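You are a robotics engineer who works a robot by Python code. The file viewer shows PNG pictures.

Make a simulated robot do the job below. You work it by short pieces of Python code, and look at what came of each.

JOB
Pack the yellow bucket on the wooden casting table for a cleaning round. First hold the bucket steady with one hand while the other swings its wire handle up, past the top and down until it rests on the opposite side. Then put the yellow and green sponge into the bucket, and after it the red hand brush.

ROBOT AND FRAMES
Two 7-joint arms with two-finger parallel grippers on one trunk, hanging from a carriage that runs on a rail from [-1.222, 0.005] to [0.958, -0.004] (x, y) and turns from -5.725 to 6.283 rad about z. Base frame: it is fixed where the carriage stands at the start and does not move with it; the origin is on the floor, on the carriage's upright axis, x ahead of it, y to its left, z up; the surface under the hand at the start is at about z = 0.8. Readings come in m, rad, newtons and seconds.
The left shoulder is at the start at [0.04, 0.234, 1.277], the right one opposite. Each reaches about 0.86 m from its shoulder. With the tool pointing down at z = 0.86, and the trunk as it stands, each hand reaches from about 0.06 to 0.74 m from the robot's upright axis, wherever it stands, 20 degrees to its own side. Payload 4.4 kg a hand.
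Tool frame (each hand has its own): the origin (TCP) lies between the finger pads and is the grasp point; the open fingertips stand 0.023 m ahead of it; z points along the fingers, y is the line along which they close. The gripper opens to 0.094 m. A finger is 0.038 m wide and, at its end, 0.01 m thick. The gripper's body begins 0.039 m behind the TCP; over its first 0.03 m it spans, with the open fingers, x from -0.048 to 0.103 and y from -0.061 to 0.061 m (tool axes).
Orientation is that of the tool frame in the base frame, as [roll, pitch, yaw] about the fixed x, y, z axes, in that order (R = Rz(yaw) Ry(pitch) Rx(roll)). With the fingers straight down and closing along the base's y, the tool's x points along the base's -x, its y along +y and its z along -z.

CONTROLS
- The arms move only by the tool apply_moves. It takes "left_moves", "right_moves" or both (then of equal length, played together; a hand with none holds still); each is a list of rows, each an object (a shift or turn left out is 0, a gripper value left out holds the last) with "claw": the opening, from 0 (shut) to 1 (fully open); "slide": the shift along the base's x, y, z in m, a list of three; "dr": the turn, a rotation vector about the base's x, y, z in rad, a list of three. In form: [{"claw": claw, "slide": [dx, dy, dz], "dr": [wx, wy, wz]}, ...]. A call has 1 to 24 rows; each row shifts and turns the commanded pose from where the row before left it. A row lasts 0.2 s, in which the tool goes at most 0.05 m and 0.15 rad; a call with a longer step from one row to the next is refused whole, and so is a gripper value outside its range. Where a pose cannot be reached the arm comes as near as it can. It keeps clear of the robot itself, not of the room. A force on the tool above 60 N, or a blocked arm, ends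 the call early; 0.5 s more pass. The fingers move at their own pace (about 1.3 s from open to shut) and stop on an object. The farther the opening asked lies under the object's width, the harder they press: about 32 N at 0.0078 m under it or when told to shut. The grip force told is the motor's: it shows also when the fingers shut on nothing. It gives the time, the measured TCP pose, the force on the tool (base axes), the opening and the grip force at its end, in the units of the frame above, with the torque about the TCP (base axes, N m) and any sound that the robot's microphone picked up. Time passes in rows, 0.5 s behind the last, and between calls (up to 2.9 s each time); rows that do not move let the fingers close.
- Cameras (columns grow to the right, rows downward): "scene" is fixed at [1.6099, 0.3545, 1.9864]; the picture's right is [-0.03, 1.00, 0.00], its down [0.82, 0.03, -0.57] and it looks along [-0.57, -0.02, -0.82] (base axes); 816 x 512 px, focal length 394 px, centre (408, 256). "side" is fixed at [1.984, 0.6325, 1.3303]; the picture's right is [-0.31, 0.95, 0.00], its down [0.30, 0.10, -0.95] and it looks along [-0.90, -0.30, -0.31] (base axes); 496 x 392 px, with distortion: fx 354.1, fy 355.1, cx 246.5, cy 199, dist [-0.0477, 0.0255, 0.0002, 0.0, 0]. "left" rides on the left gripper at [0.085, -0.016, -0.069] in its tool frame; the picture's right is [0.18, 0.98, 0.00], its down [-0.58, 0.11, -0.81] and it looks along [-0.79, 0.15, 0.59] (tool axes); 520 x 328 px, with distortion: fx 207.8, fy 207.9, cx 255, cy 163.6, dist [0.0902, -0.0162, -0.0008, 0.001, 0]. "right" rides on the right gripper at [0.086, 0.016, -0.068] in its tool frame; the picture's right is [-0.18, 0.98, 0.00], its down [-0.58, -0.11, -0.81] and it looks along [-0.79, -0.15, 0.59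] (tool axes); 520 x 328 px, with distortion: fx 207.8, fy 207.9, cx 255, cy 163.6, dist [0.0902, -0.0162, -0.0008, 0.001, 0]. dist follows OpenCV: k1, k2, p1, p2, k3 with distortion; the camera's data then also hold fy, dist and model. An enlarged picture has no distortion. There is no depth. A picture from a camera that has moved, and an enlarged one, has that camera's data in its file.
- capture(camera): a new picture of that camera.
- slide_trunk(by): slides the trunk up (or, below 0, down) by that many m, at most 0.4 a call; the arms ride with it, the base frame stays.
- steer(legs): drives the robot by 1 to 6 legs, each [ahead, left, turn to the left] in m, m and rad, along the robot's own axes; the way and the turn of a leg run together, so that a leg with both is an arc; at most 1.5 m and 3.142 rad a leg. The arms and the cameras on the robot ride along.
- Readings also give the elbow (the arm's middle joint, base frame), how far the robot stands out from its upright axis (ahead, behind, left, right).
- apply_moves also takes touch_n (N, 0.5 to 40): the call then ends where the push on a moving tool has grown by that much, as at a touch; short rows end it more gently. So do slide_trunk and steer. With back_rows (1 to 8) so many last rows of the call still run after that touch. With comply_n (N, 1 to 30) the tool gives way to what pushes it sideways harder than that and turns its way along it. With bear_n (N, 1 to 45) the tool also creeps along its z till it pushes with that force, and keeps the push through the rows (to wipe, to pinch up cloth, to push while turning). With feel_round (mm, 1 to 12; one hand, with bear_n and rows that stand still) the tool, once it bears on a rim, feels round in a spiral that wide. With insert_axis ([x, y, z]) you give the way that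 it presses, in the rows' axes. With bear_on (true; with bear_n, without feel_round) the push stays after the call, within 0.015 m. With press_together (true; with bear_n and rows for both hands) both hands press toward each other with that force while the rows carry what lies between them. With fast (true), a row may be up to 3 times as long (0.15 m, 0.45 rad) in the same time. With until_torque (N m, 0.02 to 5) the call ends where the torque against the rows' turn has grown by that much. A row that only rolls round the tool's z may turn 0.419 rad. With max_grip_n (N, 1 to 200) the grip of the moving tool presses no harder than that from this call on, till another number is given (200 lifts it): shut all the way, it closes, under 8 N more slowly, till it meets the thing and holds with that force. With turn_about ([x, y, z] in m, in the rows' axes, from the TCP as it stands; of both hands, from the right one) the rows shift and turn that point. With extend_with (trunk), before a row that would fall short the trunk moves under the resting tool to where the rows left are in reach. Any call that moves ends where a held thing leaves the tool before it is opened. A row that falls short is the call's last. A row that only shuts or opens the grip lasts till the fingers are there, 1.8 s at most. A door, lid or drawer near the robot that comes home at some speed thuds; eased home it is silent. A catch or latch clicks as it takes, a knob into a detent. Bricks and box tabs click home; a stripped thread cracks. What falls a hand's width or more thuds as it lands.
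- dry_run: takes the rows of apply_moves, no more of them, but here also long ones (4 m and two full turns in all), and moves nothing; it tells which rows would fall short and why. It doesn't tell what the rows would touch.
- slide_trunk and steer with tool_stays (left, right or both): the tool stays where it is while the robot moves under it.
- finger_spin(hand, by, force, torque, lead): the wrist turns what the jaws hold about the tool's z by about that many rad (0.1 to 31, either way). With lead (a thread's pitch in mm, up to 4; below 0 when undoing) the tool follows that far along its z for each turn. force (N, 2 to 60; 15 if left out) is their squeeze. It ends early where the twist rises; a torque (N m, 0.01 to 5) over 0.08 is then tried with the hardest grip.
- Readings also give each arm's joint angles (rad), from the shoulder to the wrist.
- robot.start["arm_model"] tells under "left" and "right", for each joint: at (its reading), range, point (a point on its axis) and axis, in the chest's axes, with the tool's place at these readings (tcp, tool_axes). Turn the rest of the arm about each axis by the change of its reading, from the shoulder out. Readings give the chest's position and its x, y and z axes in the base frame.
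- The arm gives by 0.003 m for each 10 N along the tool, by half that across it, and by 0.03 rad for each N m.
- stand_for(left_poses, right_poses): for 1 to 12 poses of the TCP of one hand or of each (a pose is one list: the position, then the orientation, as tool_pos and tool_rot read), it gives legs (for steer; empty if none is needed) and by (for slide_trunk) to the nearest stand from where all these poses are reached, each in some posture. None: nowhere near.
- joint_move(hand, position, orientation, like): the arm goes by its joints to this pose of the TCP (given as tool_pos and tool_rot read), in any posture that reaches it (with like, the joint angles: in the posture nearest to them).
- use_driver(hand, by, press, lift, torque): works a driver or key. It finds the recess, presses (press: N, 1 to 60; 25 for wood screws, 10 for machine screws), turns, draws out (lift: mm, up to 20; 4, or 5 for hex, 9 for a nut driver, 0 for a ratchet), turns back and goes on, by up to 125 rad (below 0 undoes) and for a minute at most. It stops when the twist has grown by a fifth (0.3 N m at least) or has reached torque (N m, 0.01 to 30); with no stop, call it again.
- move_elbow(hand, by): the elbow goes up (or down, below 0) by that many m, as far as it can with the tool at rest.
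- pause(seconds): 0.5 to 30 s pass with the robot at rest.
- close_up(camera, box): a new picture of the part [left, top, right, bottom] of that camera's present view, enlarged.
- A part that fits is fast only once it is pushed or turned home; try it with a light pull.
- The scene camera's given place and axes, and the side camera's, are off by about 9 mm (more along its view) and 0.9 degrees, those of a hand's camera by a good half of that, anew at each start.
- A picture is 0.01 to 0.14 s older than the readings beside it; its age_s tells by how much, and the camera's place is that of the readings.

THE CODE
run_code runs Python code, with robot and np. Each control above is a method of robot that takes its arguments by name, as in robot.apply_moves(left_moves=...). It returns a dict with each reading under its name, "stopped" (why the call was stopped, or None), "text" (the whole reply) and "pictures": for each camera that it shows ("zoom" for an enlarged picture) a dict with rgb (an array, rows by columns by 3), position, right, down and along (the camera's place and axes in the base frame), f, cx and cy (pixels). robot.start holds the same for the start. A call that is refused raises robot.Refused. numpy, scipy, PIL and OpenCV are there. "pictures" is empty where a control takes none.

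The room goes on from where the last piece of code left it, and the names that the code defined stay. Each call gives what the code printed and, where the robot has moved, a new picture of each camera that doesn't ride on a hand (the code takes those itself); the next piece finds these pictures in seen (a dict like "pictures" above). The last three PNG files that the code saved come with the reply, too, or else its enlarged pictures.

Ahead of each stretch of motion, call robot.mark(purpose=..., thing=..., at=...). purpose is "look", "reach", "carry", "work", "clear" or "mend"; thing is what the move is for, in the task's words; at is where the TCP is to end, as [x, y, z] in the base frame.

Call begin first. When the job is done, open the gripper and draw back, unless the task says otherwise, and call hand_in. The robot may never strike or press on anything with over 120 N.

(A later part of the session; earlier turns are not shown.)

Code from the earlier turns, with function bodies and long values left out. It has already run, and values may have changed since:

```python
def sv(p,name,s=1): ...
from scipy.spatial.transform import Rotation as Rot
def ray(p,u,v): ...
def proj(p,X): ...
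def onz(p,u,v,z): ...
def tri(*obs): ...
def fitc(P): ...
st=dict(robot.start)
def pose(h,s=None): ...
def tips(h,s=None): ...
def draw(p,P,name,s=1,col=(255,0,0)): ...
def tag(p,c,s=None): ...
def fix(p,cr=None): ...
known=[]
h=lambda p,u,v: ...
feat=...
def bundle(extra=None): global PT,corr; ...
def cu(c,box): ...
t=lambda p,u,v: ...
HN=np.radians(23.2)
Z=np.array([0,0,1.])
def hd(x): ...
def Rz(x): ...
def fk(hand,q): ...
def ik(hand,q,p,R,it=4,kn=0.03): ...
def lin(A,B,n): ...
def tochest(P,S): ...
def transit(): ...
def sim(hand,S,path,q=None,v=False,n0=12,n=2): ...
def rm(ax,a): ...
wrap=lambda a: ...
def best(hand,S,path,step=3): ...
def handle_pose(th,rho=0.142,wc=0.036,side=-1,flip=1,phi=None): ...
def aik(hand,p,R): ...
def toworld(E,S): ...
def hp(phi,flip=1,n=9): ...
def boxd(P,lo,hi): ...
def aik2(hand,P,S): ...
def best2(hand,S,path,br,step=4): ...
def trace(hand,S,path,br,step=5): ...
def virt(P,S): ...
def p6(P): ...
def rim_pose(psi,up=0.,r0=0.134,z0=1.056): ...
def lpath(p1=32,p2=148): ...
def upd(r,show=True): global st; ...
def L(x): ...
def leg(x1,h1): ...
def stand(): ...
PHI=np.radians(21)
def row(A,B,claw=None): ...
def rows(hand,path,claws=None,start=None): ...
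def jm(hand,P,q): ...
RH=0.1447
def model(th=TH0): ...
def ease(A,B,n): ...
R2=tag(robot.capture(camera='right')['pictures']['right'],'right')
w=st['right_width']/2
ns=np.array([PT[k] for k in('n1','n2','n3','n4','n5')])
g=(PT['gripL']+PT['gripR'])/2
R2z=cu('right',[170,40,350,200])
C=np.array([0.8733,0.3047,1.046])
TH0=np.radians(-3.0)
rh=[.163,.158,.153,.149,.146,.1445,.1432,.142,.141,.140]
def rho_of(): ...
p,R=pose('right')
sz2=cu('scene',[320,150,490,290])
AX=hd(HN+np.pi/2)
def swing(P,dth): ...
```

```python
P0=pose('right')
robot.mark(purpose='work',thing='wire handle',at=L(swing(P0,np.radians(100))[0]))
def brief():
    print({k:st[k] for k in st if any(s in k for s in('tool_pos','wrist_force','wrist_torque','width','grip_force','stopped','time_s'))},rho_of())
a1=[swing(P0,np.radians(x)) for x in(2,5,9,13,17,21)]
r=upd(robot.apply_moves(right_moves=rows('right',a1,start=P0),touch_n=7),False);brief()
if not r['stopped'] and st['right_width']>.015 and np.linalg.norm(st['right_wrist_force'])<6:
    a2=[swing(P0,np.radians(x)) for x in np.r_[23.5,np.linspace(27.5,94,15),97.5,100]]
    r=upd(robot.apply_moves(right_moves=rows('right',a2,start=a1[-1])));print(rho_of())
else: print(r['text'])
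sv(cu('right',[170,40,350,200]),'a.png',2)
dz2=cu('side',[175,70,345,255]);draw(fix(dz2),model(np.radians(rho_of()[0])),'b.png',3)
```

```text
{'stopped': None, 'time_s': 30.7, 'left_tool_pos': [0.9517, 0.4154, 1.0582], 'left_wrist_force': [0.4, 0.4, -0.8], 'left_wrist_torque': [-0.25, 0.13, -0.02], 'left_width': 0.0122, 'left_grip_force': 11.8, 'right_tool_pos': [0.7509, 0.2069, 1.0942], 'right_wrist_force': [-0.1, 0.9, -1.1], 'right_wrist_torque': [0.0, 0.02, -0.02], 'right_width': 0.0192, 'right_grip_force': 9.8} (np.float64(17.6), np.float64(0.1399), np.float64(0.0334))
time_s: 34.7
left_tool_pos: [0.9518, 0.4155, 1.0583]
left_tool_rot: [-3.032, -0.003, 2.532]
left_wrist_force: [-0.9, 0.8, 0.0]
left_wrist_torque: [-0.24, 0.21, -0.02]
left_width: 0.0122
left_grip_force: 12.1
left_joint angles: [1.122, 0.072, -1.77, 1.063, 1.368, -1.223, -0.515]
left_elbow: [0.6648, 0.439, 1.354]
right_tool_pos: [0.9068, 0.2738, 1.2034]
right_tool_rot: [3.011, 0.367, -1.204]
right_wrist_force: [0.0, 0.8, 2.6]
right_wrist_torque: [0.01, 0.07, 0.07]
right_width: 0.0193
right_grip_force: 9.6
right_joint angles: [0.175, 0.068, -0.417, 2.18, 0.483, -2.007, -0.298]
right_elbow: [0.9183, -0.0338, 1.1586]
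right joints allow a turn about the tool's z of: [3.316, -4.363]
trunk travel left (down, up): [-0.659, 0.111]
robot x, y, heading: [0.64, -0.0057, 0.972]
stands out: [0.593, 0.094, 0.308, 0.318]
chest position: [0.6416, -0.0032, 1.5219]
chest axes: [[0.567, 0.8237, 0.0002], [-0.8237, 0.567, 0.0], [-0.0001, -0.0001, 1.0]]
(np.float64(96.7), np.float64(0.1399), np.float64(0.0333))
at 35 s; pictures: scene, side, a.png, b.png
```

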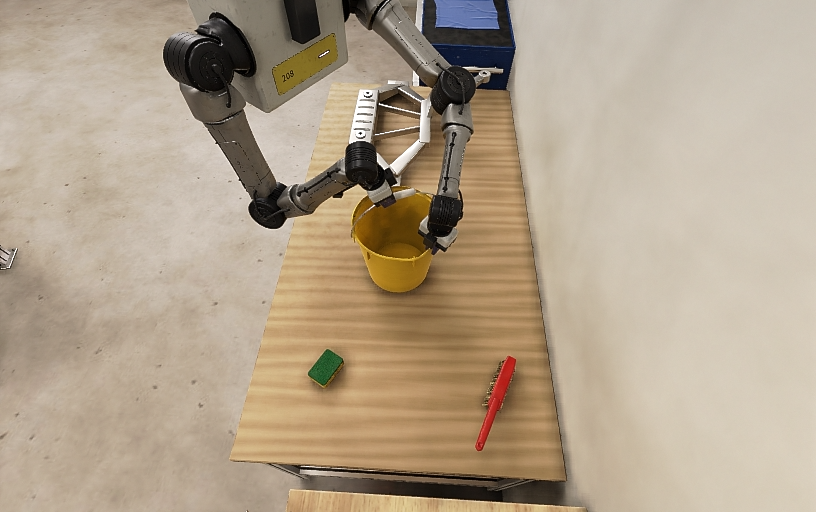

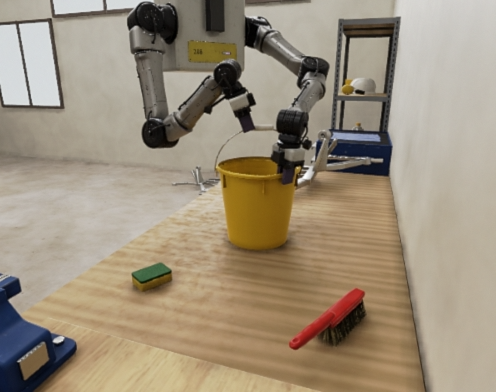

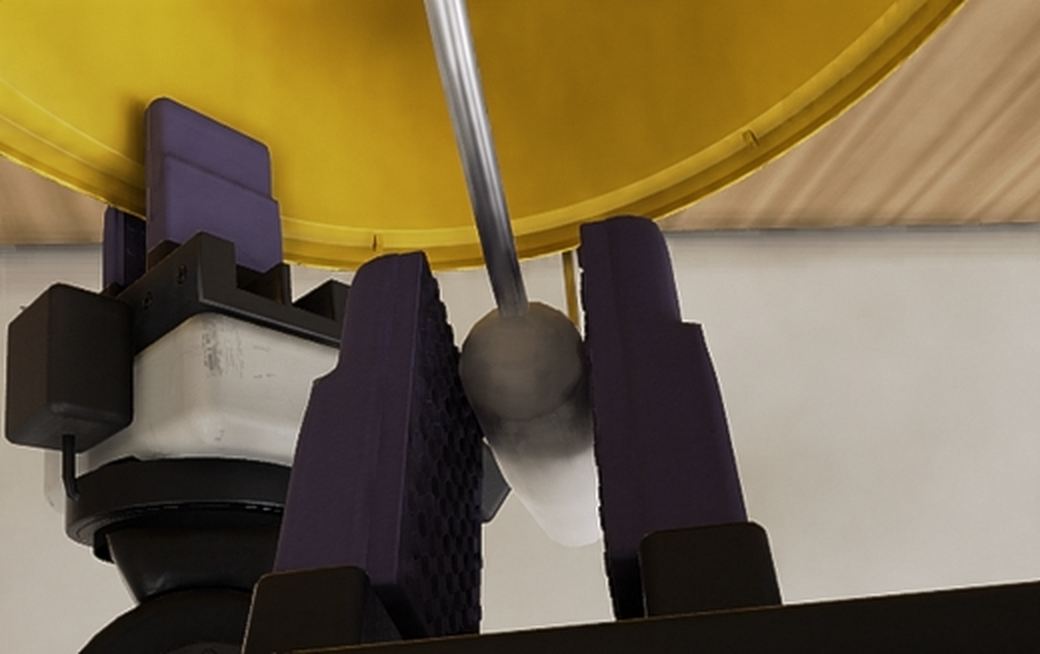

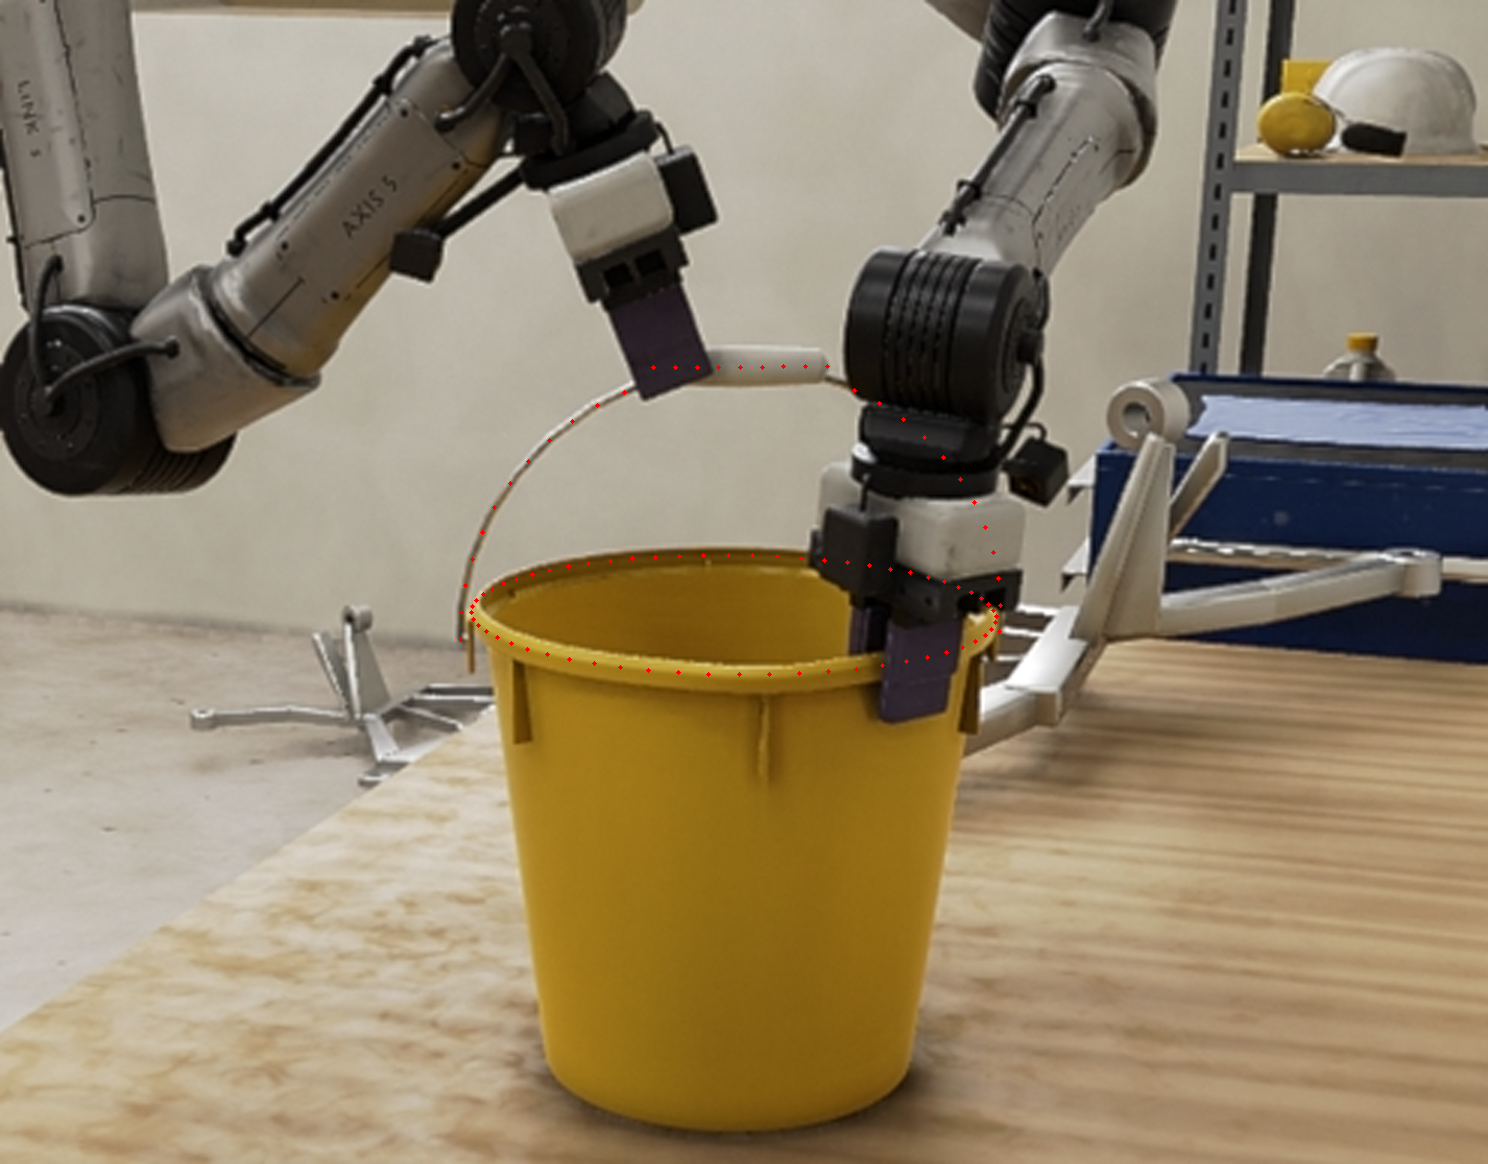

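```python
from scipy.interpolate import CubicSpline,PchipInterpolator
def boxpts(lo,hi,s=0.008):
    g=[np.linspace(a,b,max(2,int((b-a)/s)+1)) for a,b in zip(lo,hi)];return np.array(np.meshgrid(*g)).reshape(3,-1).T
def gpts(w,hand='left'):
    cy=-.016 if hand=='left' else .016
    return np.vstack([boxpts([-.019,w/2,-.039],[.019,w/2+.015,.023]),boxpts([-.019,-w/2-.015,-.039],[.019,-w/2,.023]),
      boxpts([-.028,-.061,-.1],[.028,.061,-.039]),boxpts([-.05,-.018,-.09],[-.02,.018,-.039]),boxpts([.06,cy-.02,-.1],[.105,cy+.02,-.05]),boxpts([-.048,-.048,-.21],[.048,.048,-.1],.012)])
def spline(W,n,rk=None):
    P=np.array([w[0] for w in W]);s=np.r_[0,np.cumsum(np.linalg.norm(np.diff(P,axis=0),axis=1))];s/=s[-1]
    k=np.arange(1,n+1)/n;k=np.clip(0.5*k+0.5*(1-np.cos(np.pi*k))/2,0,1)
    rv=np.array([Rot.from_matrix(w[1]@W[0][1].T).as_rotvec() for w in W])
    f=PchipInterpolator(s,np.c_[P,rv])(k)
    return [(x[:3],Rot.from_rotvec(x[3:]).as_matrix()@W[0][1]) for x in f]
G2=rim_pose(148,r0=0.1335,z0=1.058)
A=rim_pose(32,0.045);B=rim_pose(148,0.045);Ms=lin(A,B,4);n_=hd(HN)
W=[pose('left'),A,(C+.075*n_+.165*AX+.09*Z,Ms[0][1]),(C+.2*AX+.097*Z,Ms[1][1]),(C-.075*n_+.165*AX+.09*Z,Ms[2][1]),B,G2]
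tp=spline(W,17)
wire=np.array([C+RH*((-n_*np.cos(1.69)+Z*np.sin(1.69))*np.cos(x)+AX*np.sin(x)) for x in np.linspace(-1.57,1.57,90)])
rimp=np.array([C+0.135*hd(x)+[0,0,0.016] for x in np.radians(np.arange(0,360,2))])
from scipy.spatial import cKDTree
pr,Rr=pose('right');tw,tr,tg=cKDTree(wire),cKDTree(rimp),cKDTree(gpts(.02,'right')@Rr.T+pr)
rw=rows('left',tp)
for (p,R),x in zip(tp,rw):
    g=gpts(.042)@R.T+p;print(p,tw.query(g)[0].min().round(3),tr.query(g)[0].min().round(3),tg.query(g)[0].min().round(3),np.linalg.norm(x['slide']).round(3),np.linalg.norm(x['dr']).round(3))
print(robot.dry_run(left_moves=rw)['text'])
```

```text
[0.9523 0.416  1.0768] 0.035 0.019 0.054 0.019 0.002
[0.9525 0.4178 1.096 ] 0.041 0.023 0.053 0.019 0.003
[0.9496 0.4239 1.1088] 0.041 0.03 0.057 0.014 0.012
[0.9346 0.4433 1.12  ] 0.036 0.037 0.075 0.027 0.058
[0.9091 0.4692 1.1292] 0.041 0.046 0.096 0.038 0.097
[0.8796 0.4856 1.1356] 0.039 0.054 0.118 0.034 0.109
[0.847  0.4874 1.1398] 0.026 0.059 0.135 0.033 0.109
[0.8101 0.4884 1.1426] 0.045 0.07 0.157 0.037 0.123
[0.7794 0.4837 1.1426] 0.051 0.074 0.163 0.031 0.123
[0.7512 0.4557 1.1397] 0.042 0.063 0.146 0.04 0.123
[0.7392 0.424  1.1355] 0.052 0.053 0.129 0.034 0.109
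[0.7376 0.3883 1.1291] 0.055 0.046 0.108 0.036 0.11
[0.7367 0.3527 1.1198] 0.057 0.037 0.09 0.037 0.097
[0.7363 0.3304 1.1085] 0.068 0.031 0.087 0.025 0.057
[0.7365 0.3257 1.0956] 0.072 0.022 0.088 0.014 0.01
[0.7388 0.3252 1.0764] 0.072 0.02 0.088 0.019 0.0
[0.7414 0.3251 1.058 ] 0.07 0.02 0.089 0.019 0.0
every row is in reach
at 35 s; pictures: scene, side
```

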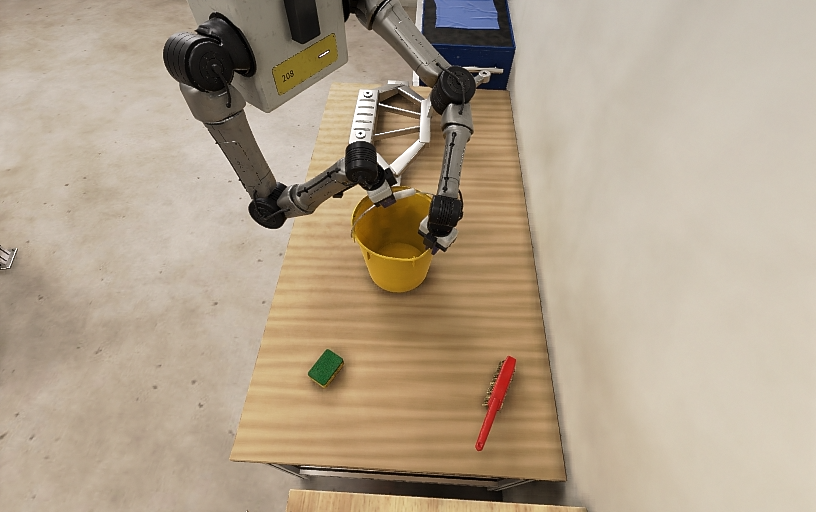

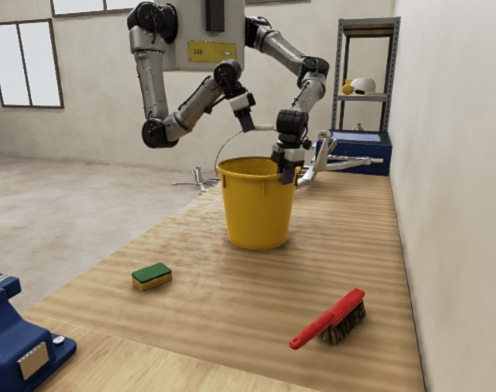

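```python
G2=rim_pose(148,r0=0.1315,z0=1.059);W[-1]=G2;W[-2]=rim_pose(148,0.045,r0=.1315)
tp=spline(W,17)
robot.mark(purpose='reach',thing='yellow bucket',at=L(G2[0]))
r=upd(robot.apply_moves(left_moves=[{'claw':.42}]+rows('left',tp)+[{'claw':0.}],max_grip_n=14))
print(rho_of())
dz2=cu('side',[175,70,345,255]);draw(fix(dz2),model(np.radians(rho_of()[0])),'b.png',2)
sz2=cu('scene',[320,150,490,290]);draw(fix(sz2),model(np.radians(rho_of()[0])),'c.png',2)
print(robot.dry_run(right_moves=rows('right',[swing(P0,np.radians(x)) for x in np.arange(105,191,5)],start=a2[-1]))['text'])
```

```text
time_s: 41.4
left_tool_pos: [0.7428, 0.3241, 1.0563]
left_tool_rot: [3.026, 0.002, 1.424]
left_wrist_force: [-2.2, 0.2, -0.5]
left_wrist_torque: [0.06, -0.13, 0.11]
left_width: 0.0121
left_grip_force: 12.1
left_joint angles: [1.089, 0.576, -1.997, 2.018, 0.789, -1.094, -0.979]
left_elbow: [0.4847, 0.5021, 1.3561]
right_tool_pos: [0.9076, 0.2728, 1.2049]
right_tool_rot: [3.015, 0.369, -1.206]
right_wrist_force: [0.3, -0.1, 2.2]
right_wrist_torque: [0.03, 0.08, -0.06]
right_width: 0.0193
right_grip_force: 10.0
right_joint angles: [0.175, 0.07, -0.417, 2.185, 0.48, -2.011, -0.297]
right_elbow: [0.9236, -0.031, 1.1552]
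left joints allow a turn about the tool's z of: [2.443, -5.411]
trunk travel left (down, up): [-0.659, 0.111]
robot x, y, heading: [0.64, -0.0057, 0.972]
stands out: [0.429, 0.094, 0.49, 0.318]
chest position: [0.6408, -0.0031, 1.5212]
chest axes: [[0.567, 0.8237, 0.0], [-0.8237, 0.567, 0.0001], [0.0001, -0.0001, 1.0]]
(np.float64(96.8), np.float64(0.1417), np.float64(0.0345))
right hand would fall short: row 16, 17, 18 (row 16: joint 6 at its end (1 is at the shoulder); short by 0.012 m and 0.07 rad; the last pose is in reach with the trunk moved by -0.2 m; with extend_with the robot looks for a place from which the rows are in reach)
at 41 s; pictures: scene, side, b.png, c.png
```

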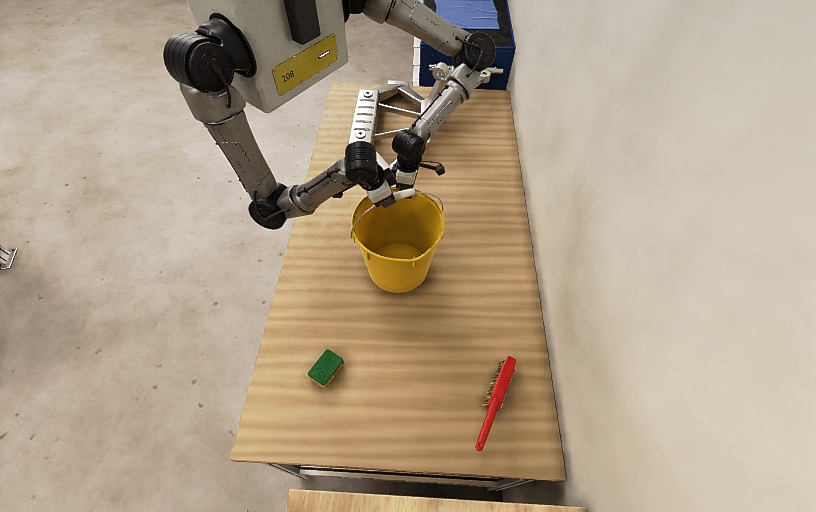

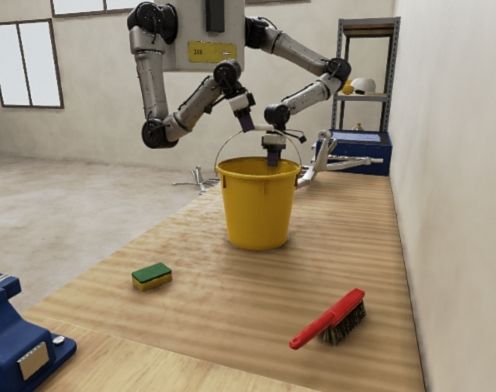

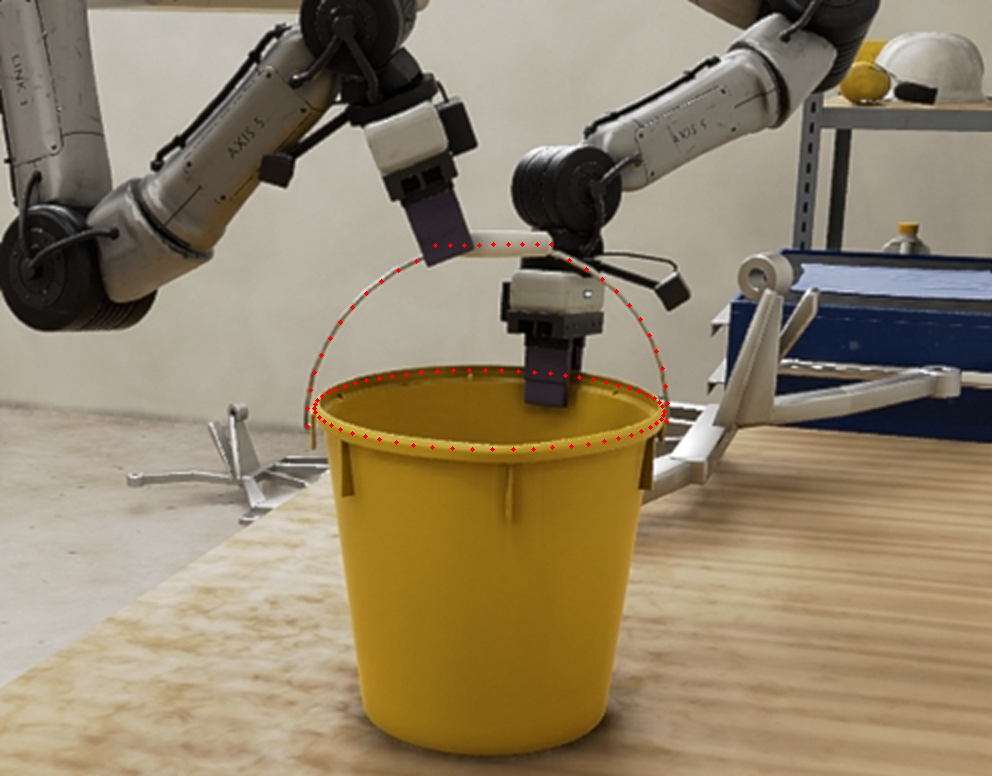

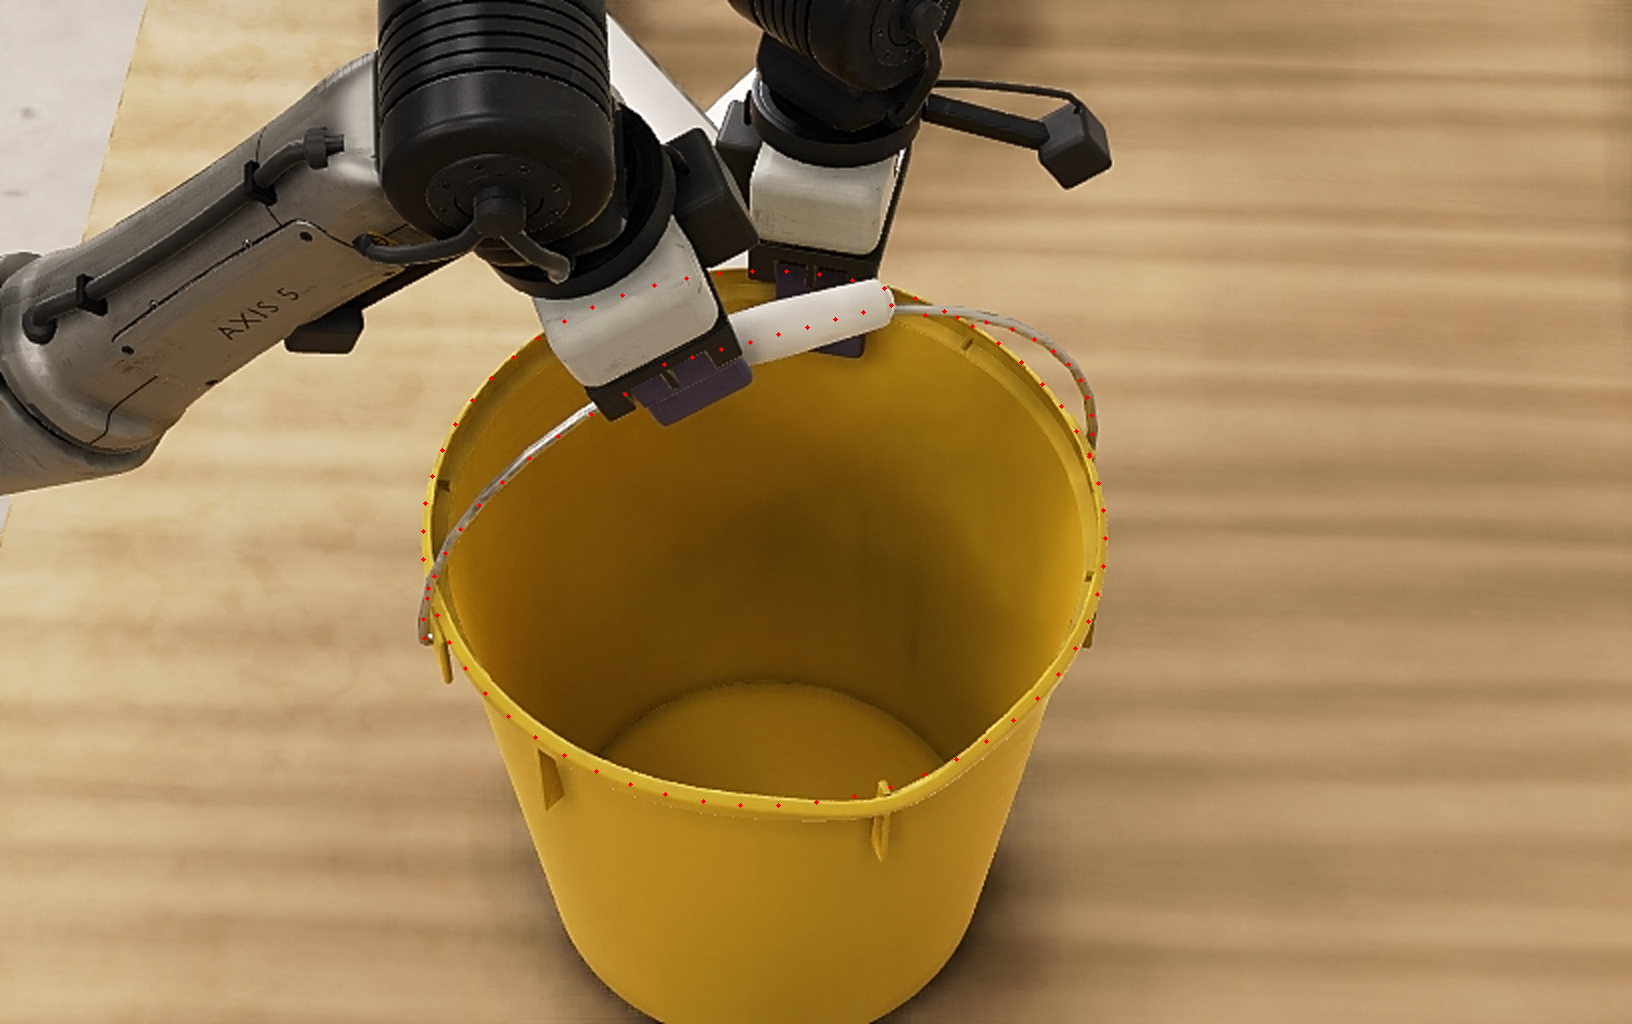

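```python
C=np.array([0.8745,0.3045,1.046])
P1=pose('right')
robot.mark(purpose='work',thing='wire handle',at=L(swing(P1,np.radians(86))[0]))
a3=[swing(P1,np.radians(x)) for x in (2,5,9,13.5,18,22.5,27,31.5,36,39,41)]
r=upd(robot.apply_moves(right_moves=rows('right',a3,start=P1)),False);brief();print(st['right_joint angles'])
if not r['stopped'] and st['right_width']>.015 and np.linalg.norm(st['right_wrist_force'])<8:
    r=upd(robot.steer(legs=[leg(0.78,np.radians(61))],tool_stays='both'));print(rho_of())
sv(cu('right',[170,40,350,200]),'a.png',2)
dz2=cu('side',[175,70,345,255]);draw(fix(dz2),model(np.radians(rho_of()[0])),'b.png',2)
sz2=cu('scene',[320,150,490,290]);draw(fix(sz2),model(np.radians(rho_of()[0])),'c.png',2)
```

```text
{'stopped': None, 'time_s': 44.5, 'left_tool_pos': [0.743, 0.3243, 1.0562], 'left_wrist_force': [-0.1, -0.1, 0.1], 'left_wrist_torque': [0.01, -0.14, 0.08], 'left_width': 0.0121, 'left_grip_force': 12.3, 'right_tool_pos': [1.0002, 0.3131, 1.1522], 'right_wrist_force': [0.2, 0.3, 0.9], 'right_wrist_torque': [0.0, 0.04, -0.01], 'right_width': 0.0188, 'right_grip_force': 9.3} (np.float64(138.2), np.float64(0.1408), np.float64(0.0334))
[0.469, 0.344, -0.482, 1.496, 1.426, -1.773, -0.222]
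time_s: 48.2
left_tool_pos: [0.7419, 0.322, 1.0565]
left_tool_rot: [3.026, 0.001, 1.422]
left_wrist_force: [0.0, -0.6, -0.6]
left_wrist_torque: [-0.02, -0.26, 0.04]
left_width: 0.0121
left_grip_force: 12.5
left_joint angles: [1.087, 0.833, -2.135, 2.197, 0.616, -1.019, -1.063]
left_elbow: [0.4812, 0.4756, 1.3808]
right_tool_pos: [0.9983, 0.3129, 1.153]
right_tool_rot: [2.269, 0.246, -1.443]
right_wrist_force: [0.9, 0.0, -0.5]
right_wrist_torque: [-0.04, -0.05, -0.02]
right_width: 0.0188
right_grip_force: 9.7
right_joint angles: [0.29, 0.283, -0.545, 1.798, 1.288, -1.634, 0.038]
right_elbow: [1.1446, -0.0119, 1.1822]
trunk travel left (down, up): [-0.659, 0.111]
robot x, y, heading: [0.7766, -0.0034, 1.06]
stands out: [0.5, 0.094, 0.572, 0.397]
chest position: [0.7795, -0.0031, 1.5221]
chest axes: [[0.4893, 0.8721, 0.0001], [-0.8721, 0.4893, 0.0], [0.0, 0.0, 1.0]]
(np.float64(137.5), np.float64(0.1398), np.float64(0.0328))
at 48 s; pictures: scene, side, a.png, b.png, c.png
```

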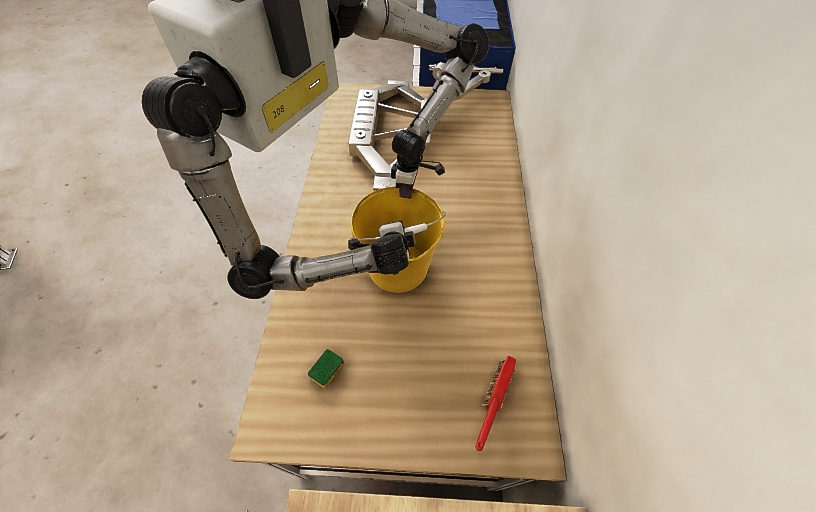

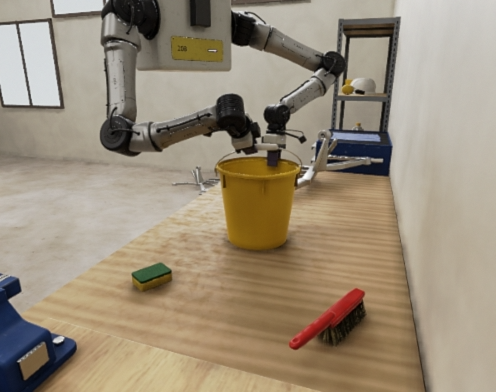

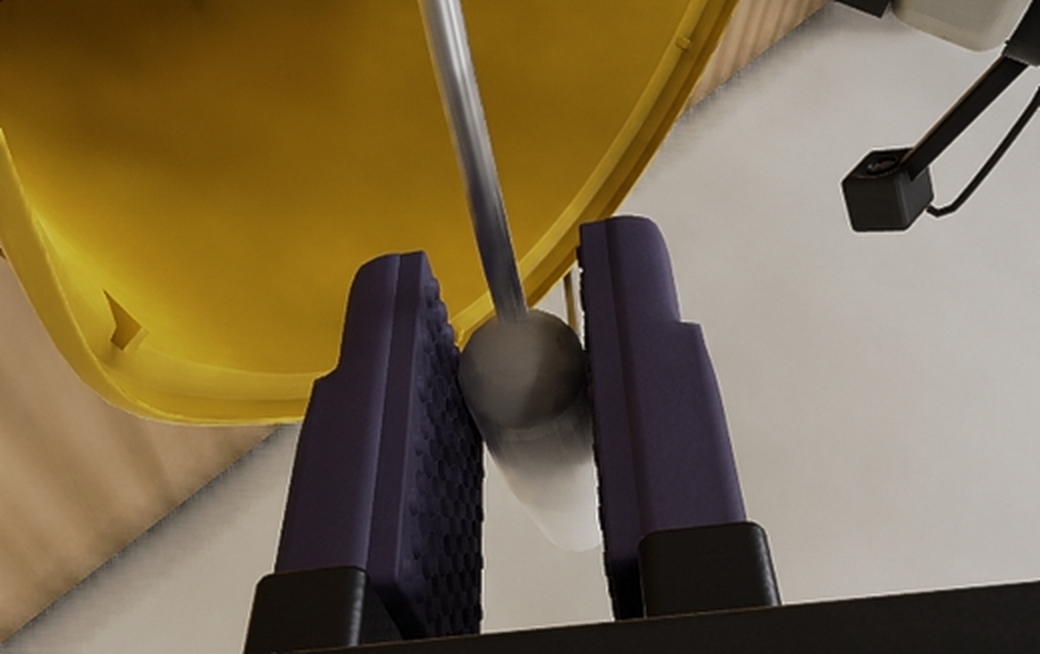

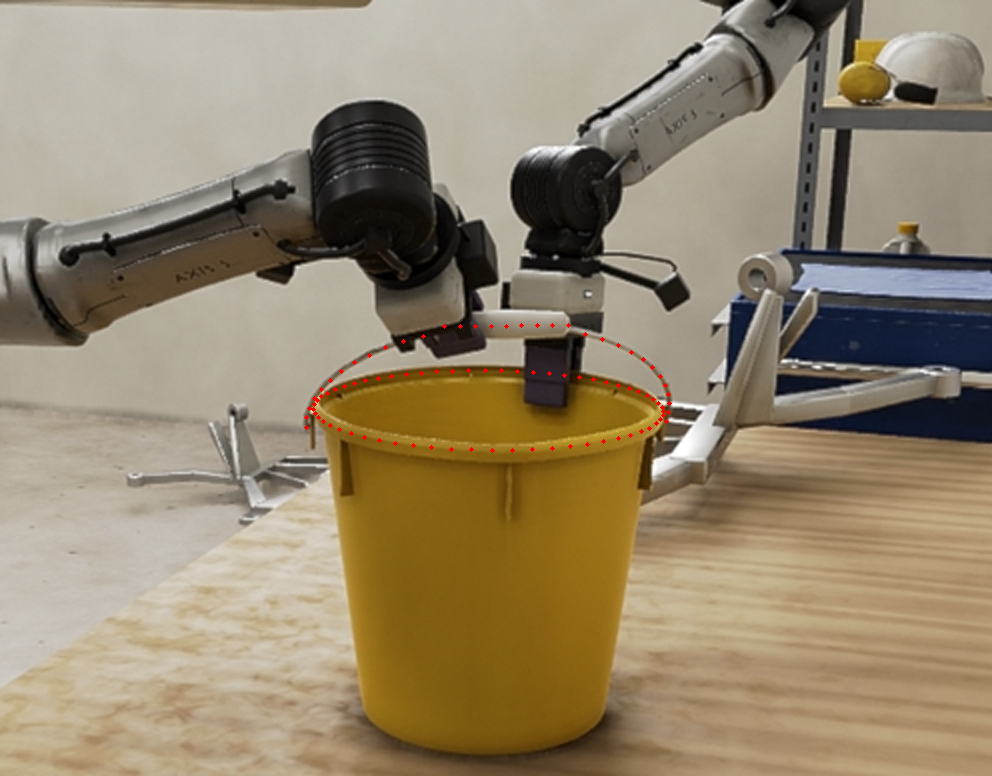

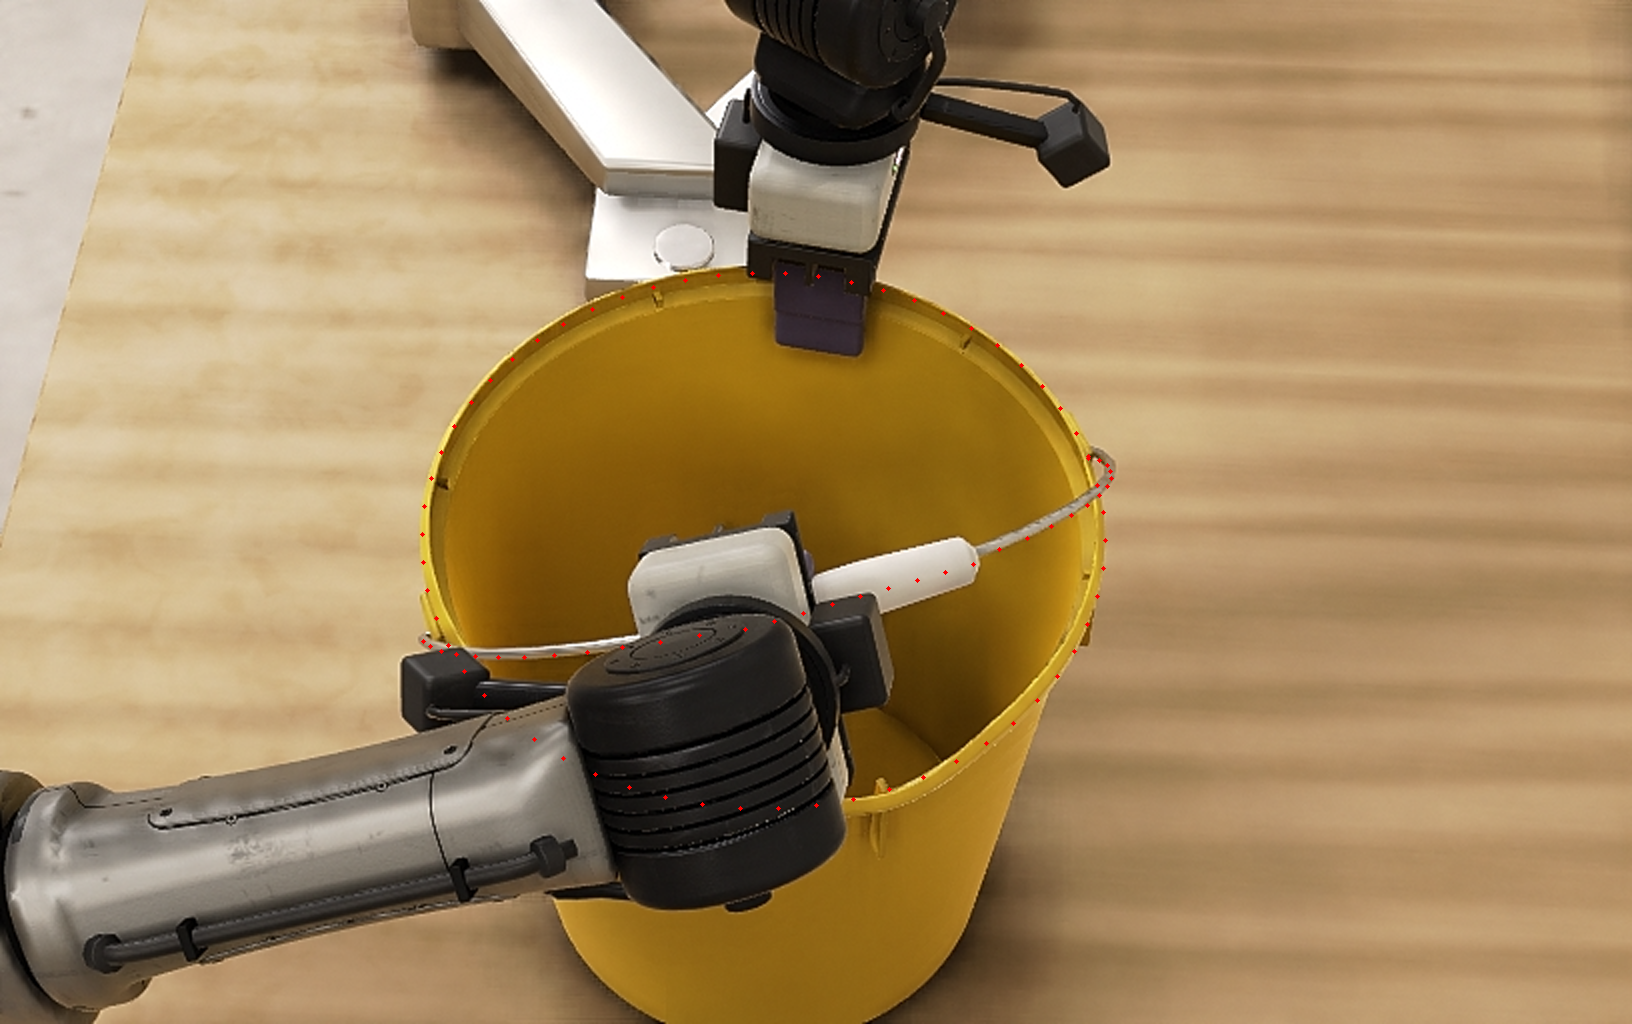

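```python
C=np.array([0.8735,0.3039,1.046])
P2=pose('right');th=rho_of()[0];print(th)
def sw2(x):
    p,R=swing(P2,np.radians(x-th));return p-R[:,2]*0.0008*min(1,(x-th)/22),R
a4=[sw2(x) for x in(140,143.5,147.5,151.5,155.5,159,161.5)];a5=[sw2(x) for x in(163.2,165,166.7,168.4,170,171.7,173.4,175,176.7,178.4,180,181,182,182.8,183.5,184.2)]
d=robot.dry_run(right_moves=rows('right',a4+a5))['text'];print(d)
if 'every row' in d:
    robot.mark(purpose='work',thing='wire handle',at=L(a5[-2][0]))
    r=upd(robot.apply_moves(right_moves=rows('right',a4)),False);brief()
    if not r['stopped'] and np.linalg.norm(st['right_wrist_force'])<6:
        r=upd(robot.apply_moves(right_moves=rows('right',a5,start=a4[-1]),touch_n=3));print(rho_of())
sv(cu('right',[170,40,350,200]),'a.png',2)
dz2=cu('side',[175,90,345,255]);draw(fix(dz2),model(np.radians(rho_of()[0])),'b.png',2)
sz2=cu('scene',[320,170,490,310]);draw(fix(sz2),model(np.radians(rho_of()[0])),'c.png',2)
```

```text
137.8
every row is in reach
{'stopped': None, 'time_s': 50.1, 'left_tool_pos': [0.7421, 0.322, 1.0565], 'left_wrist_force': [0.3, -0.6, 0.4], 'left_wrist_torque': [0.05, -0.2, 0.01], 'left_width': 0.0121, 'left_grip_force': 11.6, 'right_tool_pos': [1.0284, 0.3267, 1.0957], 'right_wrist_force': [-0.1, 0.7, 0.0], 'right_wrist_torque': [0.05, -0.03, 0.0], 'right_width': 0.0188, 'right_grip_force': 9.4} (np.float64(161.8), np.float64(0.1401), np.float64(0.0318))
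time_s: 53.9
left_tool_pos: [0.7419, 0.322, 1.0565]
left_tool_rot: [3.018, 0.002, 1.422]
left_wrist_force: [-1.4, 0.3, 0.5]
left_wrist_torque: [0.0, -0.13, -0.13]
left_width: 0.0121
left_grip_force: 11.8
left_joint angles: [1.086, 0.836, -2.133, 2.199, 0.613, -1.012, -1.065]
left_elbow: [0.4821, 0.4751, 1.3811]
right_tool_pos: [1.0374, 0.3295, 1.0368]
right_tool_rot: [1.504, -0.02, -1.535]
right_wrist_force: [0.2, 1.4, 0.0]
right_wrist_torque: [-0.03, 0.08, -0.01]
right_width: 0.0188
right_grip_force: 9.9
right_joint angles: [0.44, 0.086, -0.412, 0.723, 1.759, -1.888, -0.436]
right_elbow: [1.1128, 0.0699, 1.1974]
right joints allow a turn about the tool's z of: [3.491, -2.443]
trunk travel left (down, up): [-0.659, 0.111]
robot x, y, heading: [0.7767, -0.0034, 1.06]
stands out: [0.565, 0.094, 0.573, 0.324]
chest position: [0.7795, -0.0031, 1.5221]
chest axes: [[0.4893, 0.8721, 0.0001], [-0.8721, 0.4893, 0.0001], [0.0, -0.0001, 1.0]]
stopped in row 16 (right hand): the force on the tool changed by as much as was asked; the commanded pose now lies on the row's line, as far along as the tool got
(np.float64(183.1), np.float64(0.142), np.float64(0.0327))
at 54 s; pictures: scene, side, a.png, b.png, c.png
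```

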